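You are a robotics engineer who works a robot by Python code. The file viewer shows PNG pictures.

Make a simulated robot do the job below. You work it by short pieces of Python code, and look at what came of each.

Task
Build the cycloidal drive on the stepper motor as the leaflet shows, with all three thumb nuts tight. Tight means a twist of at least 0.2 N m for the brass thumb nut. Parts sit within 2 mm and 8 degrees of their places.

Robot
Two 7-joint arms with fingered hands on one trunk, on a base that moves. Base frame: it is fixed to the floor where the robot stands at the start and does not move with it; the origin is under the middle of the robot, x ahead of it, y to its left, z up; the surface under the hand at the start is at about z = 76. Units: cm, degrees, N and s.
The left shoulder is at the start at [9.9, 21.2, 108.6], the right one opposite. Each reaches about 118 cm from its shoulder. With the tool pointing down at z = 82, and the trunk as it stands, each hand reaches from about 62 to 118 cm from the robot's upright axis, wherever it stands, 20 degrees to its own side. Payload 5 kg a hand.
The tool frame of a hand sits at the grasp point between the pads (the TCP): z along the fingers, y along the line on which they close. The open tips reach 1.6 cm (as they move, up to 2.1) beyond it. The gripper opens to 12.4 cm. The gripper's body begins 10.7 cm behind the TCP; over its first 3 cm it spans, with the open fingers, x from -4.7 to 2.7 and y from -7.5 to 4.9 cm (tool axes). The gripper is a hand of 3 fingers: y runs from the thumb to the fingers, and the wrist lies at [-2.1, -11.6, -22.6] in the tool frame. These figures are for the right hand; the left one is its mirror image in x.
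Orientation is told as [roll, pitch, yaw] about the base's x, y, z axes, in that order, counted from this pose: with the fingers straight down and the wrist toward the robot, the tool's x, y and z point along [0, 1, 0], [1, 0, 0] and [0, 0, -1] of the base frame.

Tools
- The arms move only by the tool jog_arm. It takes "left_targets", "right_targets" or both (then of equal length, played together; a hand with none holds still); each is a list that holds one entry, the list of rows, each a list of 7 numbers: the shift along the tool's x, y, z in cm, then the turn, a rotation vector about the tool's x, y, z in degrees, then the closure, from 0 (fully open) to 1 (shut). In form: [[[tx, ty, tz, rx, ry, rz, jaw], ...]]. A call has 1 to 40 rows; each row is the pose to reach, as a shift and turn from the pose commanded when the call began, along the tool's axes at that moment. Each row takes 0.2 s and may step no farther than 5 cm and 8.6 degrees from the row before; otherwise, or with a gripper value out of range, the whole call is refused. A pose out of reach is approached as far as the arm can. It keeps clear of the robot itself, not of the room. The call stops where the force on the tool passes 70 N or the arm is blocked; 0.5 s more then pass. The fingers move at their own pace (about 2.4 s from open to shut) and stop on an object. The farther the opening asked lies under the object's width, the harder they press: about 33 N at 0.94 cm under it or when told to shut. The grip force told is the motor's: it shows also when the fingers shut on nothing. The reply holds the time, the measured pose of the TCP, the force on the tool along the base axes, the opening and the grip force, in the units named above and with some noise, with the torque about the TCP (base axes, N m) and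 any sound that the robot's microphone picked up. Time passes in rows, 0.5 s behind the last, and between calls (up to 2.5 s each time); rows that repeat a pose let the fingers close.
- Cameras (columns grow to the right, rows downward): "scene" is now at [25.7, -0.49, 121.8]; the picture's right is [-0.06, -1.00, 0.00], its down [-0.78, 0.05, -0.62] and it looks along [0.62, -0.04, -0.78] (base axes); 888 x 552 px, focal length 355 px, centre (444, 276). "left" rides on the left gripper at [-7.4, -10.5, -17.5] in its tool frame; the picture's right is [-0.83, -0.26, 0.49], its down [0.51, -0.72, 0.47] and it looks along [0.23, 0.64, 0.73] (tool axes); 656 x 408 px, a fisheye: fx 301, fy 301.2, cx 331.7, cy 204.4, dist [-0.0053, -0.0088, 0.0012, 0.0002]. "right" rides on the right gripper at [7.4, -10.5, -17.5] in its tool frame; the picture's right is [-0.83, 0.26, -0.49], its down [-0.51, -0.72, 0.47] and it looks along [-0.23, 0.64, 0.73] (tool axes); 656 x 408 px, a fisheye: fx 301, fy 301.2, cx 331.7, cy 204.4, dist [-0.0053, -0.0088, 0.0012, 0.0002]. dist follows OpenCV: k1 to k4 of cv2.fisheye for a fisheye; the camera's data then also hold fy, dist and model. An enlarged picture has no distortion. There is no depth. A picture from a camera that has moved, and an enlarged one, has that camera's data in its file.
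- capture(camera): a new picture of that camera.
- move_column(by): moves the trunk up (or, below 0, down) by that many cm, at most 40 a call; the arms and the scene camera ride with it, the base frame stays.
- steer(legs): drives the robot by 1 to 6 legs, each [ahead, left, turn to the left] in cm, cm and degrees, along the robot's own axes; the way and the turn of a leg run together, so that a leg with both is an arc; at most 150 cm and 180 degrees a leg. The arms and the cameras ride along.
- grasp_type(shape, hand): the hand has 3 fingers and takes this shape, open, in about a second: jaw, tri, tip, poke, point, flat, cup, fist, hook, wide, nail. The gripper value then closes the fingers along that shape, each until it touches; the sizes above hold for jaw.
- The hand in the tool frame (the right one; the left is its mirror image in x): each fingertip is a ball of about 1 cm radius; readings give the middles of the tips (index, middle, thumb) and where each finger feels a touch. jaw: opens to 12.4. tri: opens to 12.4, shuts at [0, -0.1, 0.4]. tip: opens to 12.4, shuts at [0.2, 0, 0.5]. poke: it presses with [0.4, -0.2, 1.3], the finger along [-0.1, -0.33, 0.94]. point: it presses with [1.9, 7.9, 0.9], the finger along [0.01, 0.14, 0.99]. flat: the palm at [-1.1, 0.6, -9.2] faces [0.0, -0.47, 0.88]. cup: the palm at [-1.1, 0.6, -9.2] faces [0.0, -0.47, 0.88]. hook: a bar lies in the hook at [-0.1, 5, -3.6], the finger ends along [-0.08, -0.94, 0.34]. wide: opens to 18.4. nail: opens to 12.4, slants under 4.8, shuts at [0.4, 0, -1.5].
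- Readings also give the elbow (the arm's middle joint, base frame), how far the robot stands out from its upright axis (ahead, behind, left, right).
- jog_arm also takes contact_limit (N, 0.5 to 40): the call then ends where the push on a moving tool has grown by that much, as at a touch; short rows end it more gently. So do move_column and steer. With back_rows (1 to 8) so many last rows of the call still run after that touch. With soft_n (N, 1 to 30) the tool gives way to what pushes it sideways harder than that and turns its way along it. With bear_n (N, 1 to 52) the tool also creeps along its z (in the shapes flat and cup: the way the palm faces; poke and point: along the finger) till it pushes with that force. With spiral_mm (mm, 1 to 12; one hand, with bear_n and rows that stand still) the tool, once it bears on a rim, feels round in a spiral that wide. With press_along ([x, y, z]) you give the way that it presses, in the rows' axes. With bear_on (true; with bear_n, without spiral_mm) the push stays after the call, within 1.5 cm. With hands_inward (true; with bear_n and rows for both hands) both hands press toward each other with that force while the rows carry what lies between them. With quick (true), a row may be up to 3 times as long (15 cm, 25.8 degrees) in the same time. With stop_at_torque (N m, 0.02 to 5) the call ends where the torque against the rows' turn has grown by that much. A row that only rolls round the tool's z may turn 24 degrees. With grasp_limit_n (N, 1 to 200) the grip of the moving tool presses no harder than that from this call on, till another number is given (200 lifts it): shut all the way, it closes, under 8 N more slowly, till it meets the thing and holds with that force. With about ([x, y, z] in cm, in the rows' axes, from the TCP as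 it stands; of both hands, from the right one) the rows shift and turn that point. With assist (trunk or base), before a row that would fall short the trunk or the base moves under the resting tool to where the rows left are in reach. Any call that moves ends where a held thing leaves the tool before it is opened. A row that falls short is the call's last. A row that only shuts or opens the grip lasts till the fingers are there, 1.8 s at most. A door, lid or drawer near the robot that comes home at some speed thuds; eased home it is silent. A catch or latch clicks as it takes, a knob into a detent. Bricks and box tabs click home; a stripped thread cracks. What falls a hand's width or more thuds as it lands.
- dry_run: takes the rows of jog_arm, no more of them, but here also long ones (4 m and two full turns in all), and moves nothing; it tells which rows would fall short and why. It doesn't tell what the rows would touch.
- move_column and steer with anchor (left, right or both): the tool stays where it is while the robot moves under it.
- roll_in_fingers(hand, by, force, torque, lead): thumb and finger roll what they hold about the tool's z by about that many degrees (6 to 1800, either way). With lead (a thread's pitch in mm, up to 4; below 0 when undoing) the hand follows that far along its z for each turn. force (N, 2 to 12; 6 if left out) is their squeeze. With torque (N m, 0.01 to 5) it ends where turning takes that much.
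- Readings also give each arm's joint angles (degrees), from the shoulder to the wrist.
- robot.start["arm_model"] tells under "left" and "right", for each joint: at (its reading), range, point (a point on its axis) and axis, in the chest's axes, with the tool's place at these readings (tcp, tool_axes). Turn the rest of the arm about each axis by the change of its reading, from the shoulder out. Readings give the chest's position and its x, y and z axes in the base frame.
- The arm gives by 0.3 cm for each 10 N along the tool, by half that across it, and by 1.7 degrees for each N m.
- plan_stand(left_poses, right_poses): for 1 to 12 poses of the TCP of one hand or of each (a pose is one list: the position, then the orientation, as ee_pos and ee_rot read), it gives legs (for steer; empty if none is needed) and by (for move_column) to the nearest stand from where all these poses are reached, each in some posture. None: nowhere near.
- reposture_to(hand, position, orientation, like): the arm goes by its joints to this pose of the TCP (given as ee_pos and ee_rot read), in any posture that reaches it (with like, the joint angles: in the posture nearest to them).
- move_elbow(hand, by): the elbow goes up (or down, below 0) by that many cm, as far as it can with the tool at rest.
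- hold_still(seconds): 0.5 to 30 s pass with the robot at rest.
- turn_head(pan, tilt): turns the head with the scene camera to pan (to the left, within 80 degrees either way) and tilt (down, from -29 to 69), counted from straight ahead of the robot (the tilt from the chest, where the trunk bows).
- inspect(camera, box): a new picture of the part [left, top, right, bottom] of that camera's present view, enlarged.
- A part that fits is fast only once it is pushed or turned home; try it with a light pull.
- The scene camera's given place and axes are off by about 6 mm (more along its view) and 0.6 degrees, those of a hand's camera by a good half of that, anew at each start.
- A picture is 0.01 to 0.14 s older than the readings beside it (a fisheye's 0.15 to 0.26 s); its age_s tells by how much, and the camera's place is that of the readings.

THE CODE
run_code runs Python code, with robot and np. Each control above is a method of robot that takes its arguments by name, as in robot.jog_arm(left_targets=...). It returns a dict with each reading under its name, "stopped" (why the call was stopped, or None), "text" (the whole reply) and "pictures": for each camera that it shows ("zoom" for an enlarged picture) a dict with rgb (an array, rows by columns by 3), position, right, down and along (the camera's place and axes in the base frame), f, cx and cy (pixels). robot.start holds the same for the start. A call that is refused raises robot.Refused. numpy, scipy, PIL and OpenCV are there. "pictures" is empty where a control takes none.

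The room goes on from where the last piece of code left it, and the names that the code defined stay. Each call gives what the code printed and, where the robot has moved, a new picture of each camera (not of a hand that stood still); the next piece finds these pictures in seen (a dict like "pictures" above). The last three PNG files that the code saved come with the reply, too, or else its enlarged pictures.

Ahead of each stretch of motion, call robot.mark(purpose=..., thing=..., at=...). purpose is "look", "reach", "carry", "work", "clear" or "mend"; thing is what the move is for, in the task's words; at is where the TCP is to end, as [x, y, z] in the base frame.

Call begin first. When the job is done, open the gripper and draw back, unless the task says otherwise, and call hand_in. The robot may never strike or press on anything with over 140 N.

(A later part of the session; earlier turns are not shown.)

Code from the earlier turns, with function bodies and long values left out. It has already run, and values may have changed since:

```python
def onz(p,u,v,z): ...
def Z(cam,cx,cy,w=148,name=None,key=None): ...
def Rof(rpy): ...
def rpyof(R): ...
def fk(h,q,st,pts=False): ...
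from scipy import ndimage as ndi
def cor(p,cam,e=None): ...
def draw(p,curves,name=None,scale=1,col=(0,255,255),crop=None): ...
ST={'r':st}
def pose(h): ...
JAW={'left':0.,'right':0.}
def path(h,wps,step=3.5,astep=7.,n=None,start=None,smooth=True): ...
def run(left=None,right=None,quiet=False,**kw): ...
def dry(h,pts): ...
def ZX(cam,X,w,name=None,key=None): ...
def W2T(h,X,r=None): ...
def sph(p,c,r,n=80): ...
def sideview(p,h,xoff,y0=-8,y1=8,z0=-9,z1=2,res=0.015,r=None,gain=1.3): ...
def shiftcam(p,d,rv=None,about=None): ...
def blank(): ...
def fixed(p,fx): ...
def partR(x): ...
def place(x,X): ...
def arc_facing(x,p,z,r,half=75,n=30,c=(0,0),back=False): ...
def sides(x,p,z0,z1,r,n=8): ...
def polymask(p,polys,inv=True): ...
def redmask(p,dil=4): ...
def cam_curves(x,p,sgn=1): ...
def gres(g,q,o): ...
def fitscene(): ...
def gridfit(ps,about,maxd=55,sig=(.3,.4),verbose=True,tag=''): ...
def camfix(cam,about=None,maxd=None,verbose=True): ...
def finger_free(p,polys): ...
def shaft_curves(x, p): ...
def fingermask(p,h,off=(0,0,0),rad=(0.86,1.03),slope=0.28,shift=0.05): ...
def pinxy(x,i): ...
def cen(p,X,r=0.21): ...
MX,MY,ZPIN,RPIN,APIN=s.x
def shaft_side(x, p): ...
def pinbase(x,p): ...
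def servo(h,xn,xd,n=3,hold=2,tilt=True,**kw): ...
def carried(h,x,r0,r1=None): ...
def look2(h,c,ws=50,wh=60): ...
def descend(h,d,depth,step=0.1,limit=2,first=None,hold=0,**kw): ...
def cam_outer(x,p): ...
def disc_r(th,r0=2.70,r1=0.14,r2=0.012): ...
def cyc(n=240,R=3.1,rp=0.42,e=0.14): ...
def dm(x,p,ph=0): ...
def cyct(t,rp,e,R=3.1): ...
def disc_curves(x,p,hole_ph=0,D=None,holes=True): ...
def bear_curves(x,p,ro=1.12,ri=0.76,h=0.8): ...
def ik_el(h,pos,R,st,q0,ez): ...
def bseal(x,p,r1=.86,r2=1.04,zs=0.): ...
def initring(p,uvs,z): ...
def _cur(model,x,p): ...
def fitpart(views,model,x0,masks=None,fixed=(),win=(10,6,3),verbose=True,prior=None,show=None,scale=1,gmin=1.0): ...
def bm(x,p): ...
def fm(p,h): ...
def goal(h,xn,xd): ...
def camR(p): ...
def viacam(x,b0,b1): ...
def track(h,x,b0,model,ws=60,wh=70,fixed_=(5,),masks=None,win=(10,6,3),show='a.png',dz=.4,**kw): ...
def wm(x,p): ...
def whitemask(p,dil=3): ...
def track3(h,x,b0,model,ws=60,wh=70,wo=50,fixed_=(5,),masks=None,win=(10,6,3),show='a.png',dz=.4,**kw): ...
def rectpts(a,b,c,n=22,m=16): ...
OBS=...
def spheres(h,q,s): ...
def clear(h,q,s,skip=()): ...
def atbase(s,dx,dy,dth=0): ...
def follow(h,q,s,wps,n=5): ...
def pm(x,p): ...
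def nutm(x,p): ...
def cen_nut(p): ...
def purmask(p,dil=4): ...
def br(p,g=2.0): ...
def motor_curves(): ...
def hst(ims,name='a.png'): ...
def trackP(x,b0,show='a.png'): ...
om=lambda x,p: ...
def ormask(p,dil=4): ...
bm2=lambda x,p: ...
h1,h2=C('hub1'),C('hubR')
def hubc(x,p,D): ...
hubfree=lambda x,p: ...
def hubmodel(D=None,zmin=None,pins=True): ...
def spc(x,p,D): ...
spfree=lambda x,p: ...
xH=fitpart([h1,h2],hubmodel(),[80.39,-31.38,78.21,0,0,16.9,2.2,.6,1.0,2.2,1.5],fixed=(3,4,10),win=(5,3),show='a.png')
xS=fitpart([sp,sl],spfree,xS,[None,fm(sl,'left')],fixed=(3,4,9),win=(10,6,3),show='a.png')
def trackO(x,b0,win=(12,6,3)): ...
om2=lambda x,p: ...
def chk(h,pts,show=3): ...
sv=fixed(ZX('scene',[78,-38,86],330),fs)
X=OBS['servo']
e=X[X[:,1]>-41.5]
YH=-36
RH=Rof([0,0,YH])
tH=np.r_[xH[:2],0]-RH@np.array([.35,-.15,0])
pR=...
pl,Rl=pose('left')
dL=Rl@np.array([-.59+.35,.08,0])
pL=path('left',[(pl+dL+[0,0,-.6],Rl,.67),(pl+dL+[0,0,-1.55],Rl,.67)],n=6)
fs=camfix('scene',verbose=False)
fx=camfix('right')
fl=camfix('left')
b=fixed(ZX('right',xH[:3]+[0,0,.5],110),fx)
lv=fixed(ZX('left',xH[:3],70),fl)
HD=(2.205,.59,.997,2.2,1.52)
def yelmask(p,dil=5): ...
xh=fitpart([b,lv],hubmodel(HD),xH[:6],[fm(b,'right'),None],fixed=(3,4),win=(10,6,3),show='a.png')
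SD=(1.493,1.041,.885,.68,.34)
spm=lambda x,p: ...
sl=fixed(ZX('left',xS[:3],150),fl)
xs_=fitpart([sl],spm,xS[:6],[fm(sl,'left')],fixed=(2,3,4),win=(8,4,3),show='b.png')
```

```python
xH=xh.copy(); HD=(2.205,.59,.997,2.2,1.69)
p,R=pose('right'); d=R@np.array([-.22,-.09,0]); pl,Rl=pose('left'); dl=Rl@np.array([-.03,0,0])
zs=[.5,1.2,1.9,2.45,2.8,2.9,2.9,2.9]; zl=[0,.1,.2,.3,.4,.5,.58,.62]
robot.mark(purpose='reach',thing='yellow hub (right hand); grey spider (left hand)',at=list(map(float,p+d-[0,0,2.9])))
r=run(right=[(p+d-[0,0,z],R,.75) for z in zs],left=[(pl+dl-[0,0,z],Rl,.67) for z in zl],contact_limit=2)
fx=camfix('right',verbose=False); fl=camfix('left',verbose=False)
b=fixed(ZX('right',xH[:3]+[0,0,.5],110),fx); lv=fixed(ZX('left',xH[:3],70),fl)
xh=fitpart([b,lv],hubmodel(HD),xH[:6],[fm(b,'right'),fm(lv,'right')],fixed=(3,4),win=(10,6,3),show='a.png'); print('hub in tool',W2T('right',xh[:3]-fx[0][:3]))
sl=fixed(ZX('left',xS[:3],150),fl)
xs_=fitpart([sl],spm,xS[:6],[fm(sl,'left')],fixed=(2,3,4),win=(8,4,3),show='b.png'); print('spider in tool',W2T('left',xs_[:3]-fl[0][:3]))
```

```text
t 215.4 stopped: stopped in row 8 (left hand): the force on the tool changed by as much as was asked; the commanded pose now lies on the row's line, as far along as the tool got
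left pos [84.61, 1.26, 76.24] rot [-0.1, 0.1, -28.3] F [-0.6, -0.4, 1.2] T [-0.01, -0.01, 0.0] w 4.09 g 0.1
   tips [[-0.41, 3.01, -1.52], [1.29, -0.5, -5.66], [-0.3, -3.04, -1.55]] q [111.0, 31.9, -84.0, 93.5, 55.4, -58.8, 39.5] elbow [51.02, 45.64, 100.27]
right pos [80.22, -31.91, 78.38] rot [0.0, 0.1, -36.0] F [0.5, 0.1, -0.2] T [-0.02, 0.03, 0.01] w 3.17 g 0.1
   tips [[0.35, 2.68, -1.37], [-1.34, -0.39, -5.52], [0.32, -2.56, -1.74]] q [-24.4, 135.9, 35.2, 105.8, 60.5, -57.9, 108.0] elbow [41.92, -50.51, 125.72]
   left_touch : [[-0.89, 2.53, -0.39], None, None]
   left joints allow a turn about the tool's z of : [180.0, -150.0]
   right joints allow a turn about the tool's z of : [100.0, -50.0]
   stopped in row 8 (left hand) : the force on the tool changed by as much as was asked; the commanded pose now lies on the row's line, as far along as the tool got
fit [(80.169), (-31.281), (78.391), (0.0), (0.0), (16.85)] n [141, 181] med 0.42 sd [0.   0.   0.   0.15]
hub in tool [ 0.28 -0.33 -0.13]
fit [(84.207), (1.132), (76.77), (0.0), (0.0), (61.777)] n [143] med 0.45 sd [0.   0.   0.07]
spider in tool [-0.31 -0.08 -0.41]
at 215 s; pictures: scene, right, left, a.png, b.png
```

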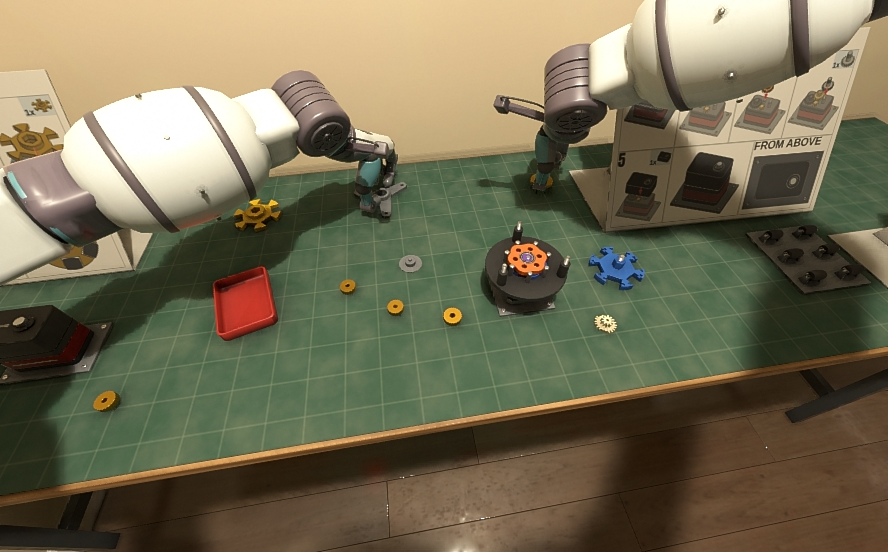

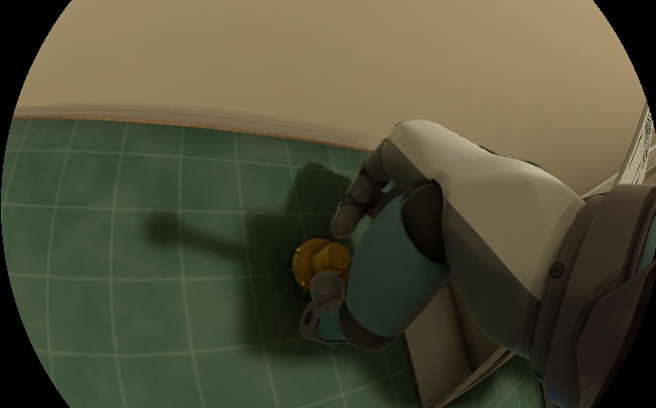

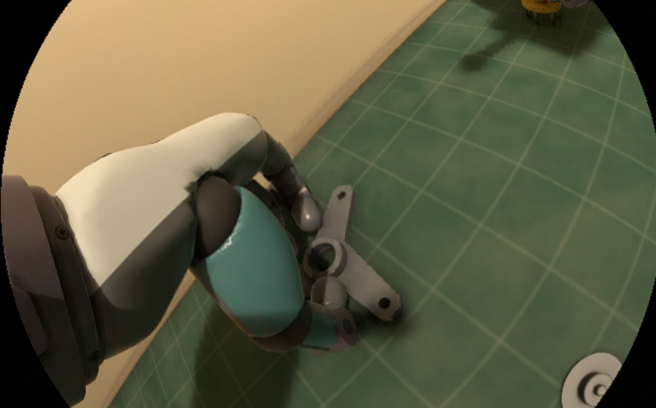

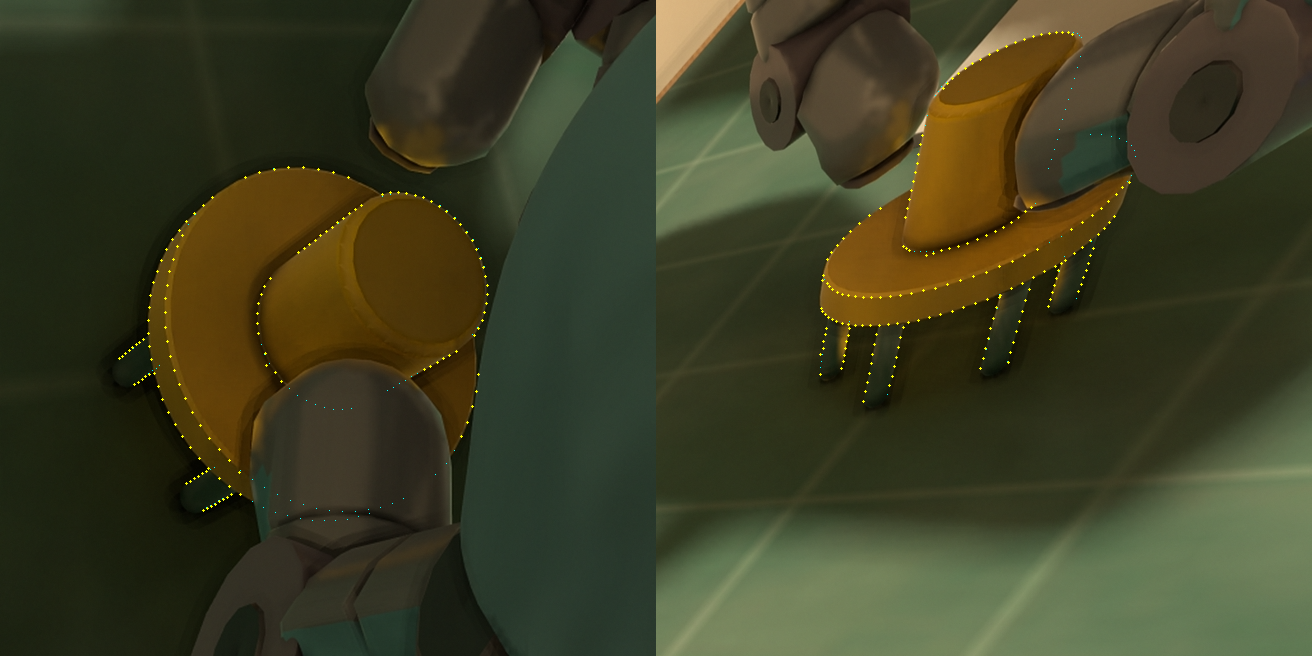

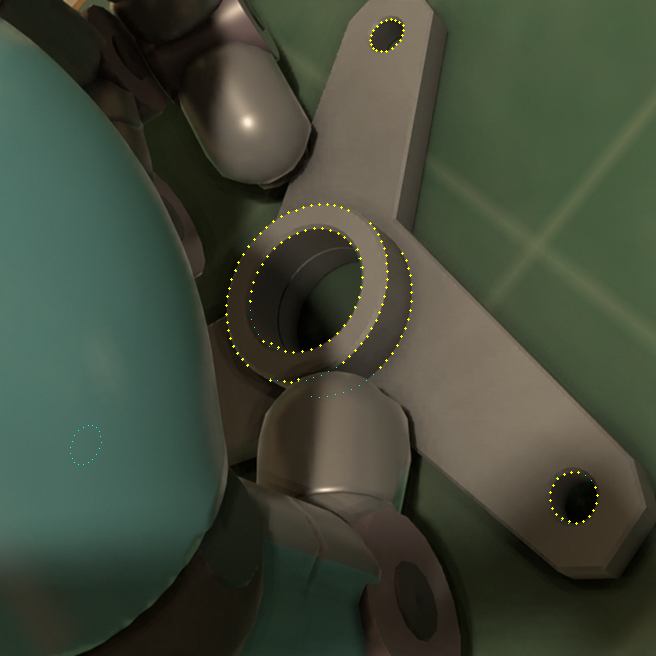

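```python
p,R=pose('right'); p=p+R@np.array([-.03,-.12,-.1]); pl,Rl=pose('left'); pl=pl+[0,0,.08]
robot.mark(purpose='reach',thing='yellow hub (right hand); grey spider (left hand)',at=list(map(float,p)))
r=run(right=[(p,R,.78)]+[(p,R,1)]*5,left=[(pl,Rl,.7)]+[(pl,Rl,1)]*5,grasp_limit_n=8)
fx=camfix('right',verbose=False); fl=camfix('left',verbose=False)
b=fixed(ZX('right',xH[:3]+[0,0,.5],110),fx); lv=fixed(ZX('left',xH[:3],70),fl)
xh=fitpart([b,lv],hubmodel(HD),xH[:6],[fm(b,'right'),fm(lv,'right')],win=(14,8,4,3),show='a.png'); print('hub in tool',W2T('right',xh[:3]-fx[0][:3]))
sl=fixed(ZX('left',xS[:3],150),fl)
xs_=fitpart([sl],spm,xS[:6],[fm(sl,'left')],win=(10,6,3),show='b.png'); print('spider in tool',W2T('left',xs_[:3]-fl[0][:3]))
```

```text
t 218.2 stopped: None
left pos [84.49, 1.2, 76.49] rot [-0.1, 0.1, -28.3] F [-0.8, 0.6, 2.6] T [0.02, 0.04, 0.0] w 2.16 g 5.4
   tips [[-0.49, 1.71, -1.31], [1.22, -0.39, -6.77], [-0.29, -2.71, -1.68]] q [111.1, 31.8, -83.9, 93.6, 55.6, -59.0, 39.5] elbow [51.18, 45.79, 100.47]
right pos [80.2, -31.76, 78.57] rot [0.0, 0.1, -36.0] F [-0.5, 1.0, -0.3] T [0.0, -0.02, -0.01] w 1.32 g 8.2
   tips [[0.49, 1.45, -1.4], [-1.27, -0.25, -7.05], [0.26, -1.99, -1.73]] q [-24.3, 135.8, 35.2, 106.1, 60.5, -58.0, 108.1] elbow [42.37, -50.65, 126.22]
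   left_mean force : [-1.35, 0.77, 2.23]
   left_touch : [[-0.39, 1.05, -0.97], None, [-0.38, -1.93, -0.98]]
   right_mean force : [0.09, -0.03, 0.06]
   right_touch : [[0.35, 0.81, -1.38], None, [0.37, -1.2, -1.58]]
   left joints allow a turn about the tool's z of : [180.0, -150.0]
   right joints allow a turn about the tool's z of : [100.0, -50.0]
fit [(80.131), (-31.237), (78.459), (1.169), (1.881), (17.439)] n [121, 174] med 0.42 sd [0.   0.   0.   0.14 0.09 0.2 ]
hub in tool [ 0.34 -0.27  0.06]
fit [(84.034), (1.175), (76.761), (0.494), (-0.146), (62.22)] n [119] med 0.39 sd [0.02 0.   0.03 0.21 0.27 0.08]
spider in tool [-0.26 -0.22 -0.12]
at 218 s; pictures: scene, right, left, a.png, b.png
```

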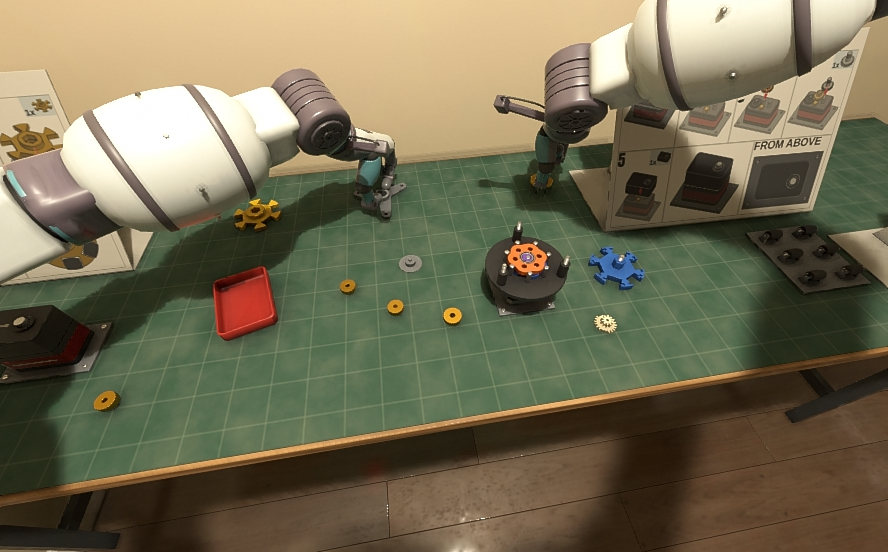

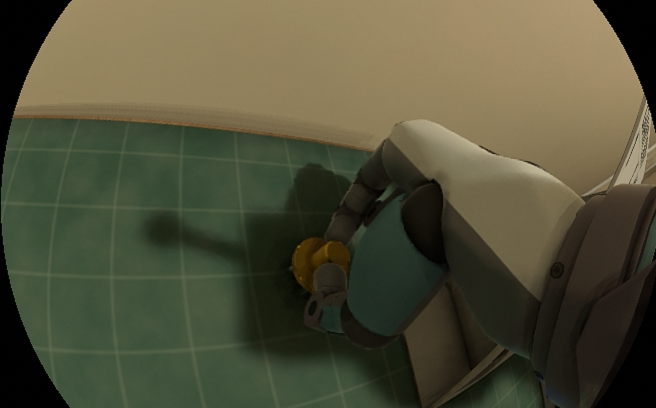

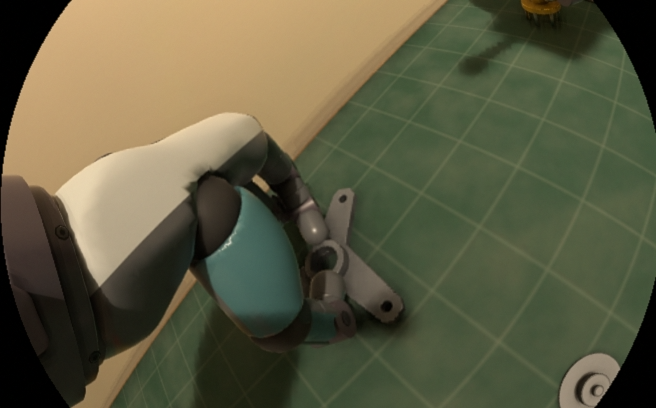

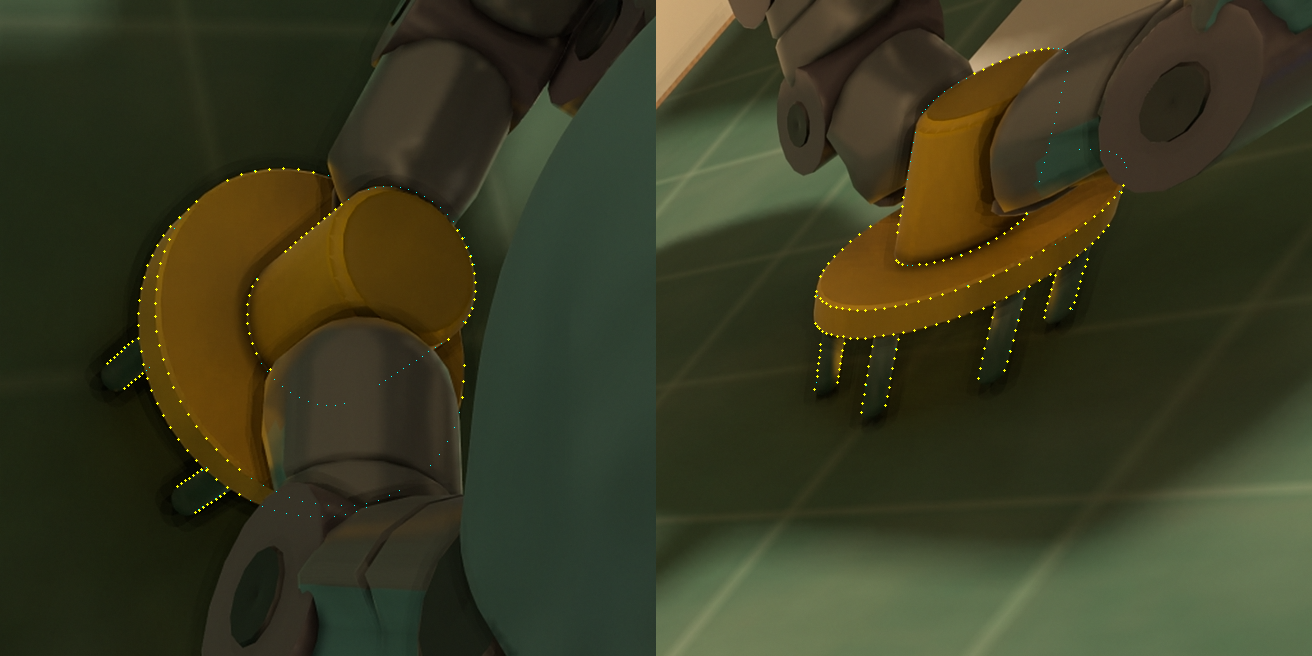

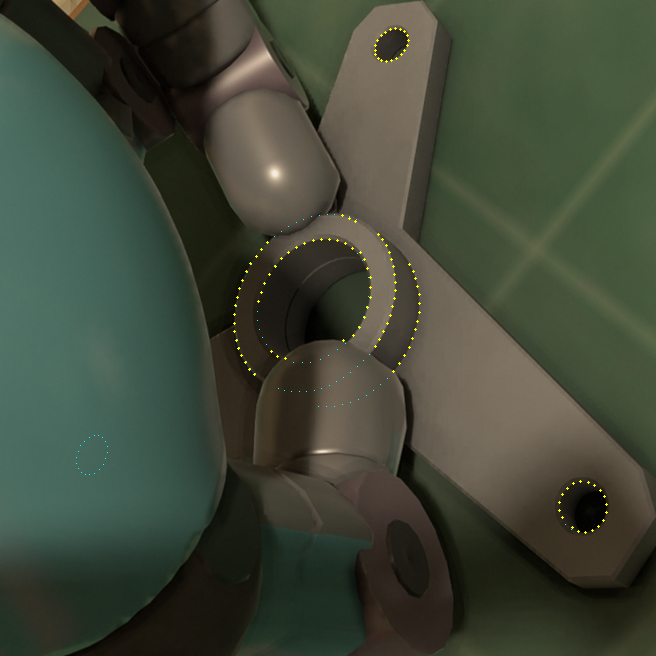

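```python
xHh=xh.copy(); bH=b; xSh=xs_.copy(); bS=sl
cH=np.array([56.205,-18.10,0]); AH=86.3
xd=np.r_[cH+[0,0,87.5],0,0,AH]
p2,R2=goal('right',xHh,xd); print(p2,rpyof(R2))
p,R=pose('right')
pR=path('right',[(p+[-.3,.3,2.5],R),((75,-27.5,87),[0,0,-22]),((64,-21.5,91),[0,0,18]),(p2+[1.6,-.6,3],R2),(p2+[.1,0,1.3],R2),(p2,R2)],step=3,astep=7)
q=chk('right',pR,3)
robot.mark(purpose='carry',thing='yellow hub',at=list(map(float,p2)))
r=run(right=pR+[pR[-1]]*2)
def trackH(x,b0,win=(12,6,3),zmin=None):
    fx=camfix('right',verbose=False); b1=fixed(cor(Z('right',330,260,60),'right'),fx); xv=viacam(x,b0,b1); fs=camfix('scene',verbose=False)
    b=fixed(ZX('right',xv[:3]-[0,0,.6],120),fx); a=fixed(ZX('scene',xv[:3]-[0,0,.6],90),fs)
    zm=max(-2.18,84.35-xv[2])
    x=fitpart([br(a,1.2),br(b,1.4)],hubmodel(HD,zmin=zm),xv,[fm(a,'right'),fm(b,'right')],win=win,show='a.png')
    print('via',xv.round(2),'pins',(place(x,[0,0,-2.28])-cH-[0,0,84.28]).round(3),'yaw err',round(x[5]-AH,2))
    return x,a,b
xh,a,b=trackH(xHh,bH)
```

```text
[ 56.71 -18.23  87.62] [ 0.16 -2.11 32.86]
0 [ 80.03 -31.59  79.96] [-23. 136.  35. 107.  62. -59. 107.] 0.0 elbow [ 41. -51. 127.] (4.9, 'hand-servo')
3 [ 75.74 -28.1   86.11] [-14. 132.  35. 116.  63. -58.  98.] 0.0 elbow [ 37. -53. 130.] (6.8, 'hand-servo')
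6 [ 70.4  -24.99  88.67] [ -8. 126.  34. 124.  62. -51.  83.] 0.0 elbow [ 32. -56. 130.] (11.6, 'hand-servo')
9 [ 64.96 -22.02  90.65] [ -2. 121.  32. 130.  68. -43.  62.] 0.0 elbow [ 28. -59. 130.] (11.3, 'hand-motor')
12 [ 57.97 -18.69  90.23] [  2. 116.  29. 138.  72. -37.  44.] 0.0 elbow [ 24. -61. 127.] (9.5, 'hand-motor')
14 [ 56.71 -18.23  87.62] [ -2. 115.  29. 140.  64. -37.  49.] 0.0 elbow [ 25. -61. 126.] (7.2, 'hand-motor')
min (4.9, 'hand-servo') 15
t 221.7 stopped: None
right pos [56.67, -18.14, 87.47] rot [0.2, -2.1, 32.7] F [-0.2, -0.5, -1.1] T [-0.01, -0.01, -0.02] w 1.32 g 8.4
   tips [[0.49, 1.45, -1.4], [-1.27, -0.25, -7.05], [0.39, -1.97, -1.74]] q [-1.1, 115.5, 27.7, 139.7, 63.6, -36.2, 50.2] elbow [25.11, -61.1, 126.41]
   left_mean force : [-0.39, 0.77, 3.39]
   left_touch : [[-0.48, 1.01, -0.87], None, [-0.41, -1.82, -1.02]]
   right_mean force : [0.15, 0.03, -0.48]
   right_touch : [[0.46, 0.91, -1.35], None, [0.53, -1.15, -1.58]]
   right joints allow a turn about the tool's z of : [20.0, -10.0]
fit [(56.118), (-17.872), (87.357), (0.322), (0.289), (81.731)] n [163, 120] med 0.39 sd [0.   0.   0.01 0.13 0.15 0.24]
via [ 56.16 -17.93  87.37  -0.01   0.06  86.19] pins [-0.1   0.24  0.8 ] yaw err -4.57
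at 222 s; pictures: scene, right, a.png
```

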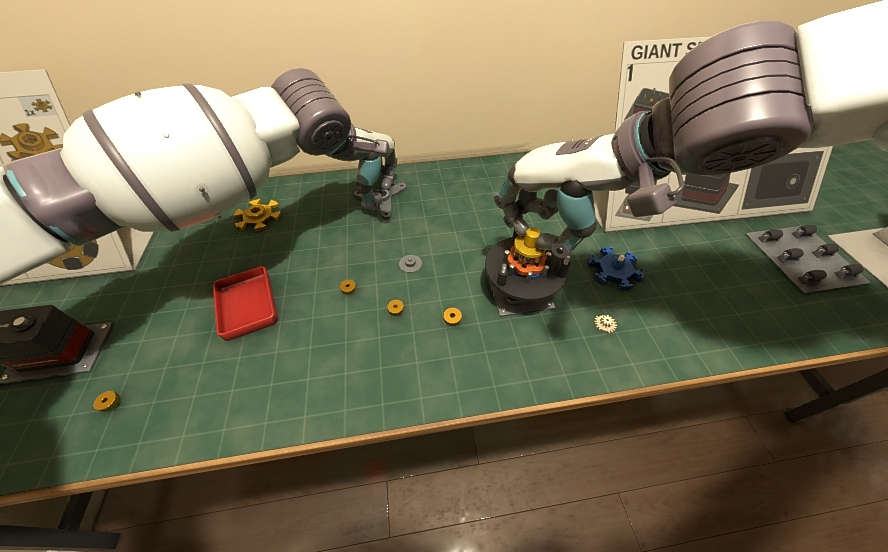

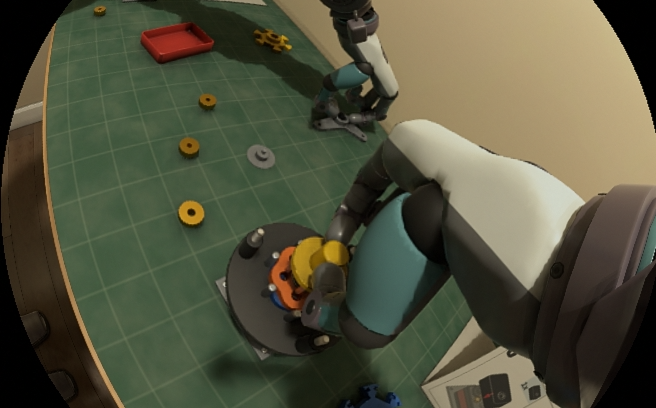

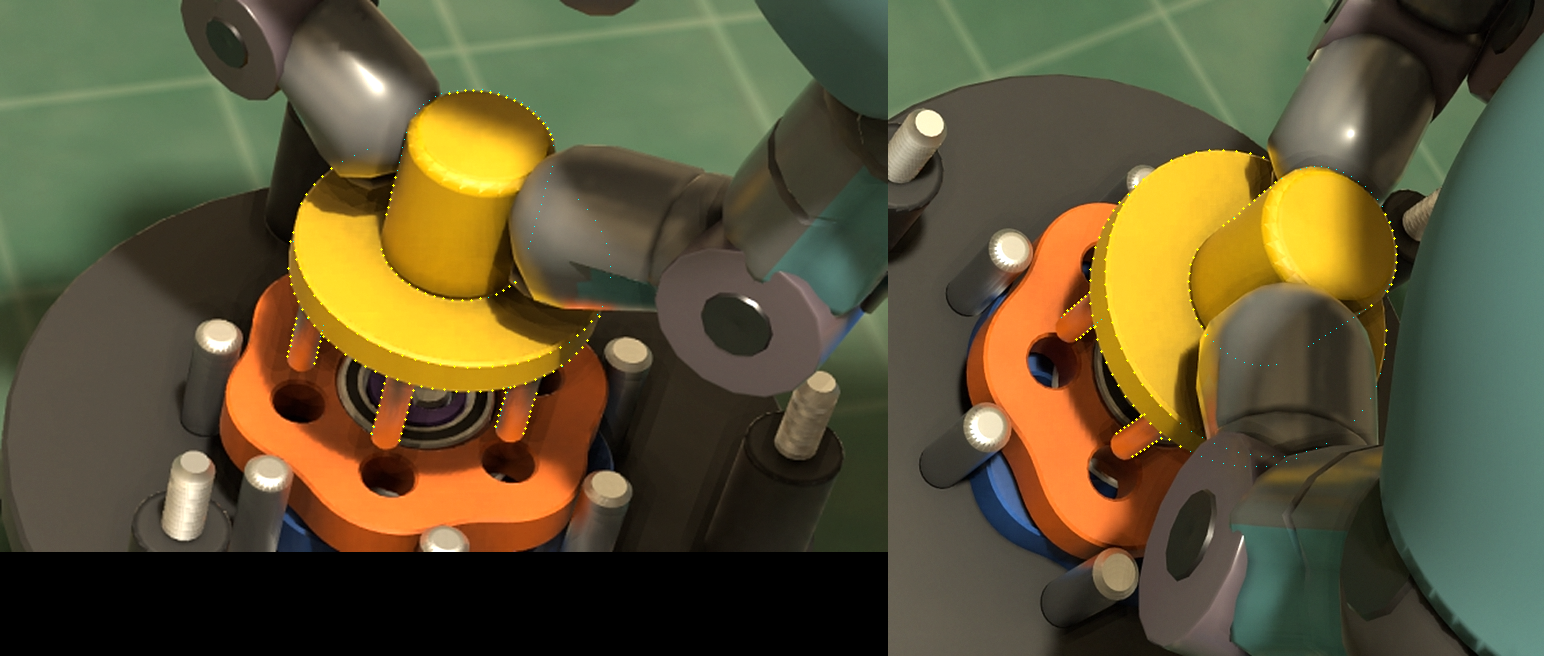

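```python
xd=np.r_[cH+[-.01,.06,84.28+2.28+.2],0.15,0.15,AH]
robot.mark(purpose='carry',thing='yellow hub',at=list(map(float,goal('right',xh,xd)[0])))
r=servo('right',xh,xd,n=3,hold=2)
xh,a,b=trackH(xh,b,win=(8,5,3))
```

```text
t 222.8 stopped: None
right pos [56.96, -18.36, 86.93] rot [0.1, -2.1, 37.5] F [-0.4, -0.1, 0.0] T [0.0, -0.03, 0.0] w 1.33 g 8.1
   tips [[0.49, 1.45, -1.4], [-1.27, -0.25, -7.05], [0.33, -1.98, -1.68]] q [-1.3, 115.5, 26.5, 138.2, 67.5, -32.8, 41.9] elbow [25.11, -61.1, 126.41]
   left_mean force : [0.28, 0.62, 3.68]
   left_touch : [[-0.42, 0.95, -0.9], None, [-0.4, -1.82, -1.01]]
   right_mean force : [0.03, 0.01, -0.32]
   right_touch : [[0.38, 0.74, -1.44], None, [0.42, -1.23, -1.6]]
   right joints allow a turn about the tool's z of : [30.0, -10.0]
fit [(56.308), (-18.097), (86.905), (-0.185), (0.16), (88.444)] n [164, 122] med 0.39 sd [0.   0.   0.01 0.13 0.15 0.24]
via [ 56.29 -18.05  86.89   0.23   0.22  86.46] pins [ 0.1  -0.    0.34] yaw err 2.14
at 223 s; pictures: scene, right, a.png
```

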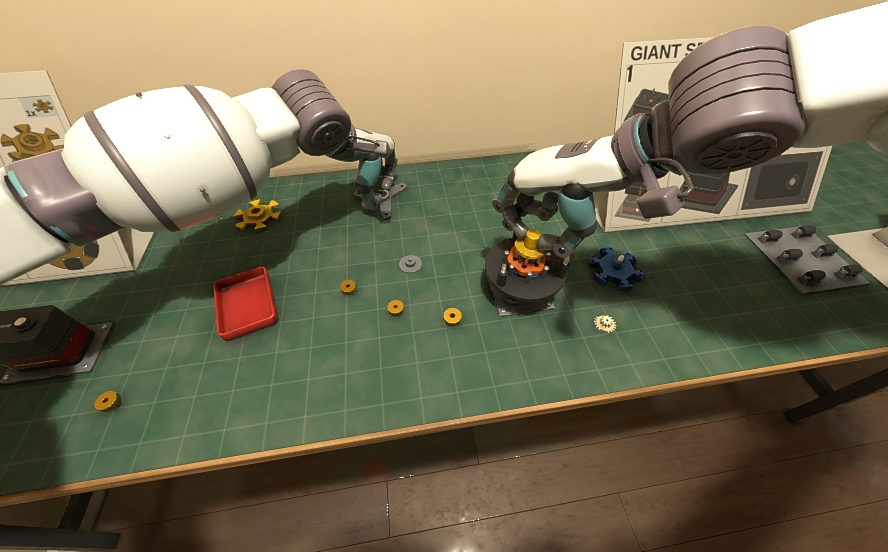

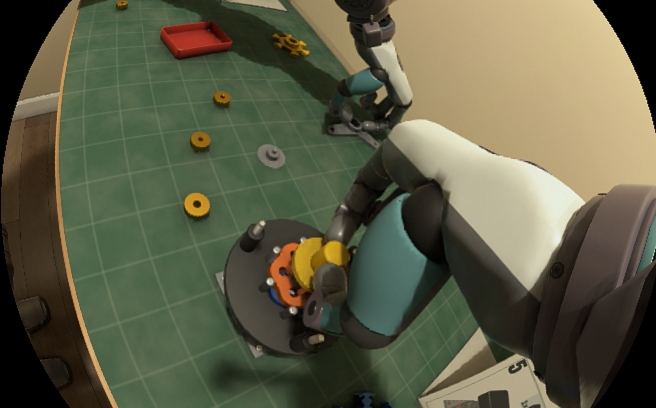

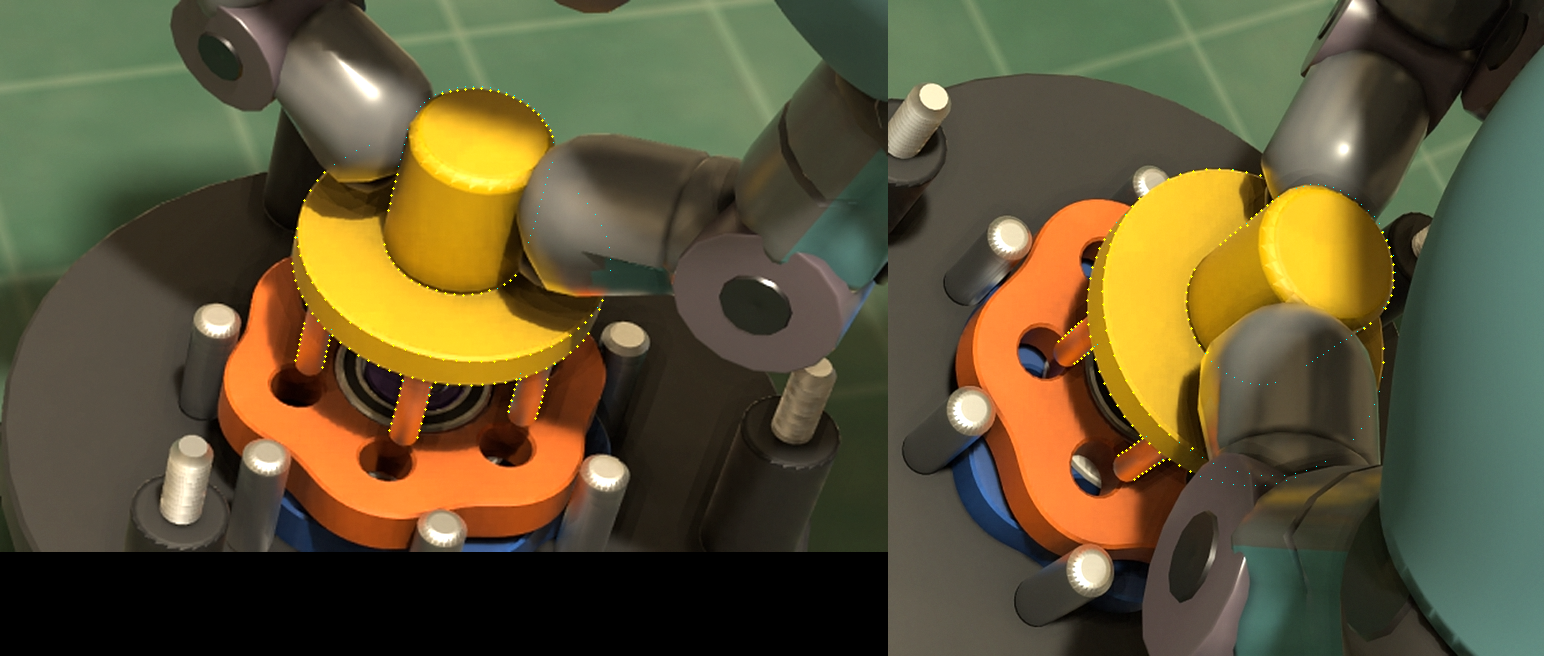

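```python
p,R=pose('right'); xd=xh.copy(); xd[:2]=cH[:2]+[.01,.04]; xd[5]=xh[5]-1.4
p2,R2=goal('right',xh,xd)
pts=[(p2-[0,0,z],R2,1) for z in (.05,.18,.32,.48,.65,.82,.95,.95,.95)]
robot.mark(purpose='carry',thing='yellow hub',at=list(map(float,pts[-1][0])))
r=run(right=pts,contact_limit=1.5)
xh,a,b=trackH(xh,b,win=(8,5,3))
```

```text
t 224.8 stopped: None
right pos [56.71, -18.34, 85.96] rot [0.0, -2.0, 36.1] F [0.1, 0.1, -0.5] T [0.0, 0.0, -0.01] w 1.33 g 7.5
   tips [[0.49, 1.45, -1.4], [-1.27, -0.25, -7.05], [0.33, -1.98, -1.68]] q [-3.3, 115.2, 27.2, 138.6, 63.4, -33.6, 45.7] elbow [25.57, -61.12, 125.95]
   left_mean force : [-0.2, 1.02, 3.13]
   left_touch : [[-0.31, 0.98, -0.81], None, [-0.52, -1.86, -0.97]]
   right_mean force : [0.02, 0.24, -0.56]
   right_touch : [[0.4, 0.81, -1.38], None, [0.36, -1.19, -1.65]]
   right joints allow a turn about the tool's z of : [20.0, -10.0]
fit [(56.238), (-18.11), (85.861), (-0.17), (0.268), (87.245)] n [145, 121] med 0.36 sd [0.   0.   0.01 0.14 0.16 0.23]
via [ 56.24 -18.11  85.86  -0.19   0.09  87.16] pins [ 0.02 -0.02 -0.7 ] yaw err 0.95
at 225 s; pictures: scene, right, a.png
```

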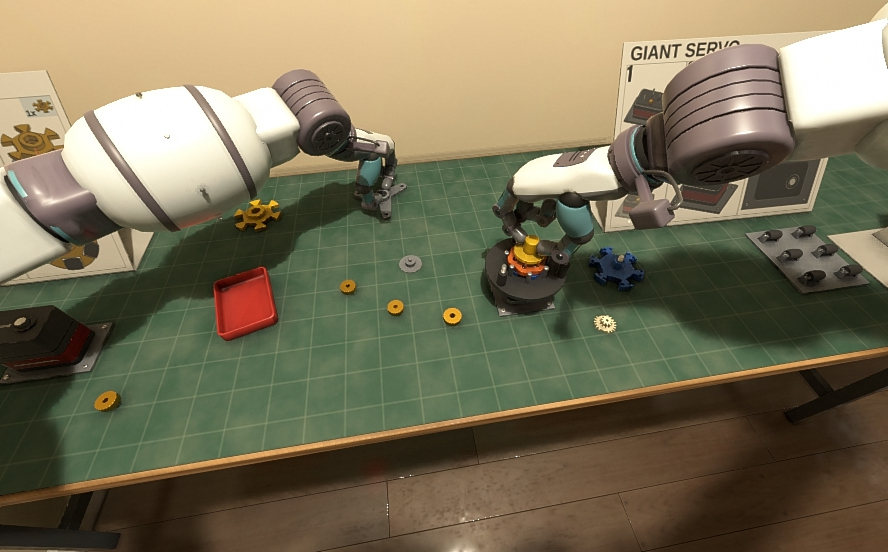

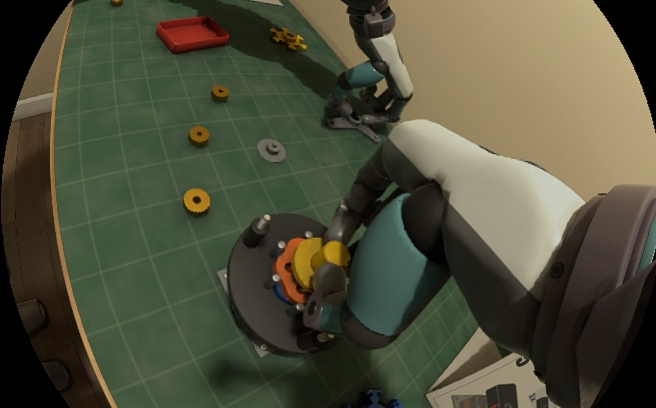

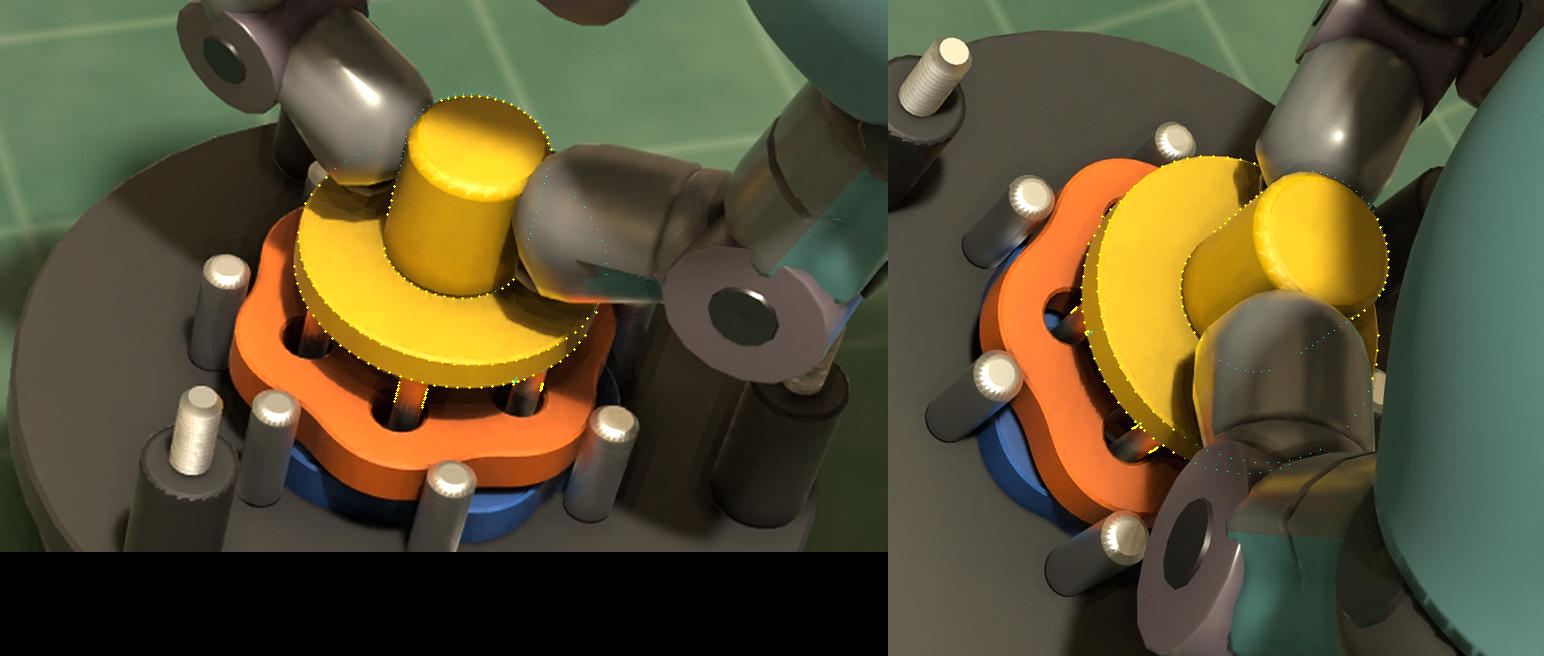

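```python
robot.mark(purpose='carry',thing='yellow hub',at=list(map(float,pose('right')[0]-[0,0,1.0])))
r=descend('right',[-.02,0.01],1.15,step=.12,limit=2.5,hold=1)
xh,a,b=trackH(xh,b,win=(8,5,3))
```

```text
t 227.6 stopped: stopped in row 10 (right hand): the force on the tool changed by as much as was asked; the commanded pose now lies on the row's line, as far along as the tool got
right pos [56.62, -18.22, 85.17] rot [0.1, -2.2, 36.1] F [0.0, 0.2, 3.2] T [-0.05, -0.06, -0.02] w 1.22 g 7.9
   tips [[0.52, 1.39, -1.5], [-1.27, -0.25, -7.05], [0.28, -1.98, -1.6]] q [-4.9, 115.2, 27.5, 138.7, 61.3, -33.4, 47.0] elbow [26.14, -61.2, 125.54]
   right joints allow a turn about the tool's z of : [20.0, -10.0]
   stopped in row 10 (right hand) : the force on the tool changed by as much as was asked; the commanded pose now lies on the row's line, as far along as the tool got
fit [(56.13), (-18.047), (84.878), (-0.786), (0.011), (178.257)] n [113, 93] med 0.51 sd [      0.01       0.         0.01       0.17       0.21 3986872.82]
via [ 56.07 -17.98  85.04  -0.11   0.23  87.27] pins [-0.07  0.02 -1.68] yaw err 91.96
at 228 s; pictures: scene, right, left, a.png
```

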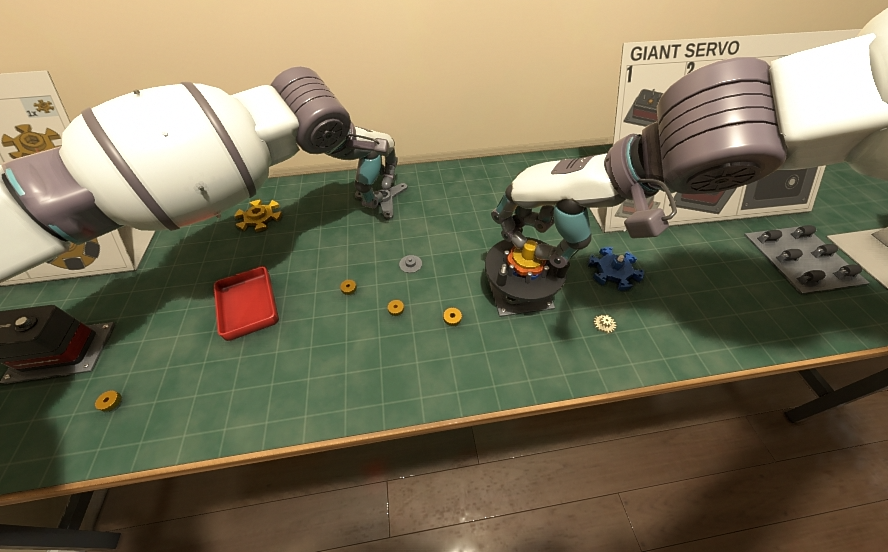

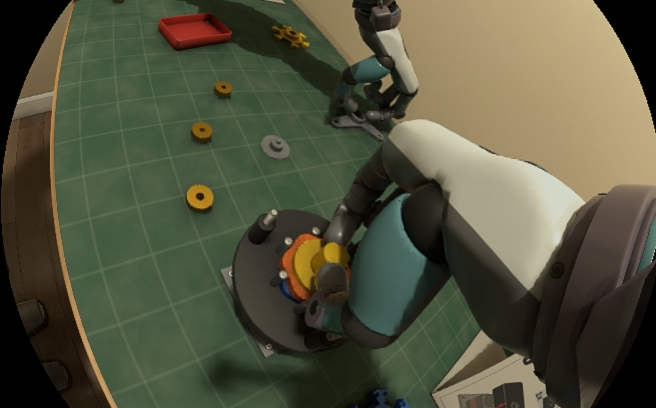

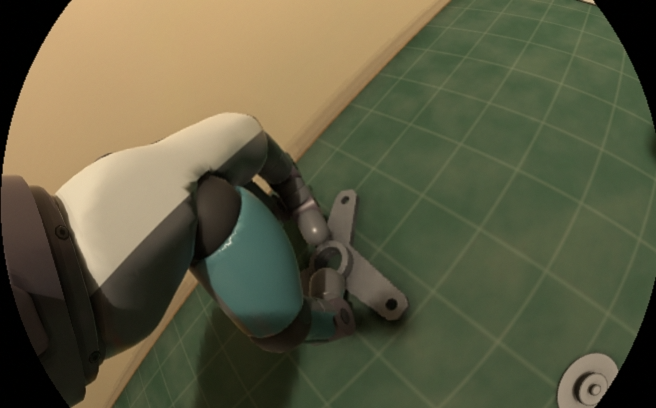

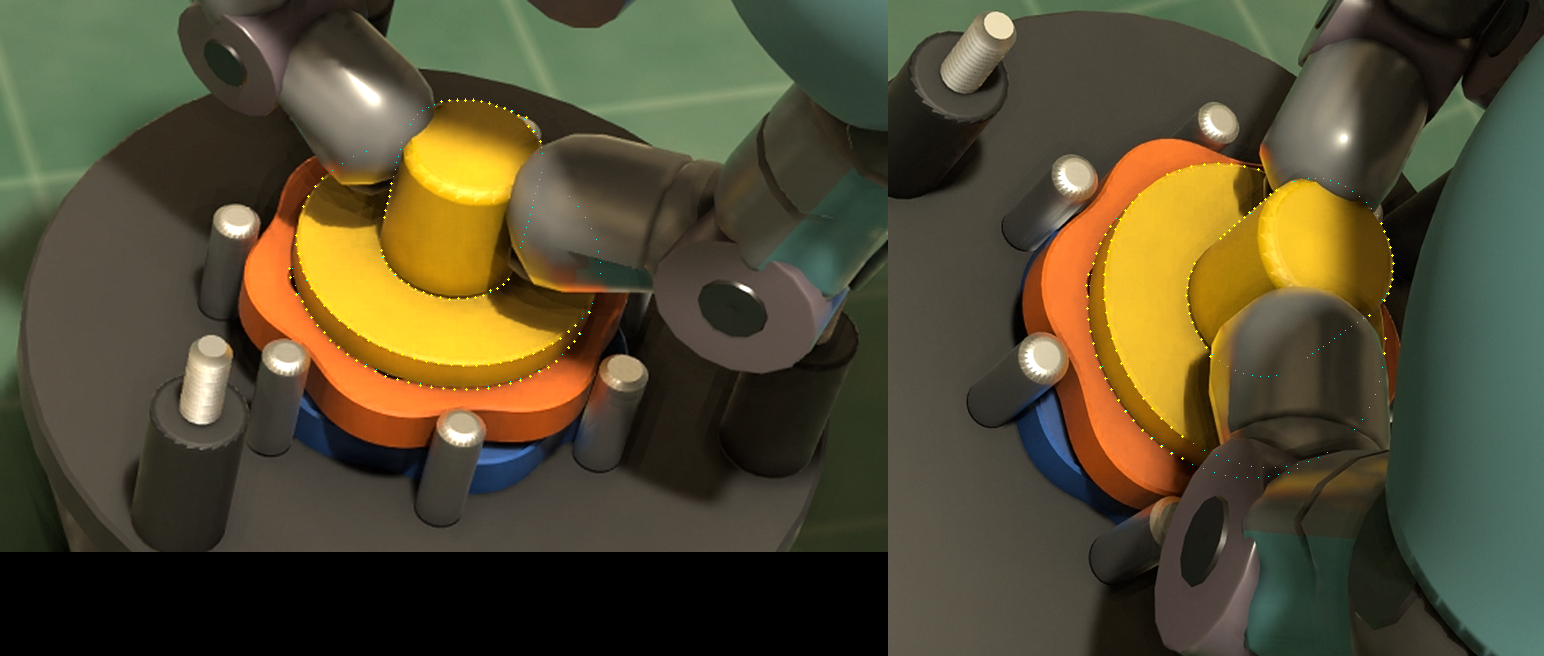

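```python
print(ST['r']['left_width'],ST['r']['left_gripper_force'],ST['r'].get('left_touch'))
p,R=pose('right'); tp=np.array([50.5,-38,92.])
robot.mark(purpose='clear',thing='yellow hub',at=list(map(float,tp)))
pts=[(p+[0.03,0,.06],R,.82),(p+[0.03,0,.12],R,.79),(p+[0.03,0,.2],R,.78),(p+[0.03,0,.9],R,.77),(p+[0.03,0,2.2],R,.76)]
JAW['right']=.76
pts+=path('right',[(p+[0,-1,5],R,.75),((54,-26,92),[0,0,44],.72),(tp,[0,0,52],.72)],start=(pts[-1][0],R))
chk('right',pts,0)
r=run(right=pts+[pts[-1]])
fs=camfix('scene',verbose=False); fx=camfix('right')
a=fixed(ZX('scene',[MX,MY,85],90),fs); b=fixed(ZX('right',[MX,MY,85],80),fx)
xHs=fitpart([a,b],hubmodel(HD,pins=False),[56.15,-18.07,84.88,0,0,87],fixed=(5,),win=(8,5,3),show='a.png')
```

```text
1.89 7.8 None
min (4.9, 'hand-motor') 14
t 232.5 stopped: None
right pos [50.4, -38.0, 91.76] rot [-0.3, 0.1, 52.3] F [-0.2, -1.2, 0.4] T [-0.02, 0.0, 0.0] w 3.33 g 0.1
   tips [[0.4, 2.68, -1.42], [-1.34, -0.49, -5.68], [0.28, -2.8, -1.68]] q [19.9, 68.8, 34.0, 128.9, 98.1, -81.9, -21.7] elbow [8.43, -64.42, 94.9]
   left_touch : [[-0.91, 0.2, -1.13], None, None]
   right joints allow a turn about the tool's z of : [60.0, -170.0]
right fix [-0.14  0.13  0.11  0.06 -0.04 -0.12] n 126 med 0.2 sd [0.01 0.01 0.01 0.01 0.02 0.01]
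fit [(56.163), (-18.034), (84.887), (0.163), (0.021), (87.0)] n [152, 148] med 0.68 sd [0.   0.   0.   0.14 0.19]
at 232 s; pictures: scene, right, left, a.png
```

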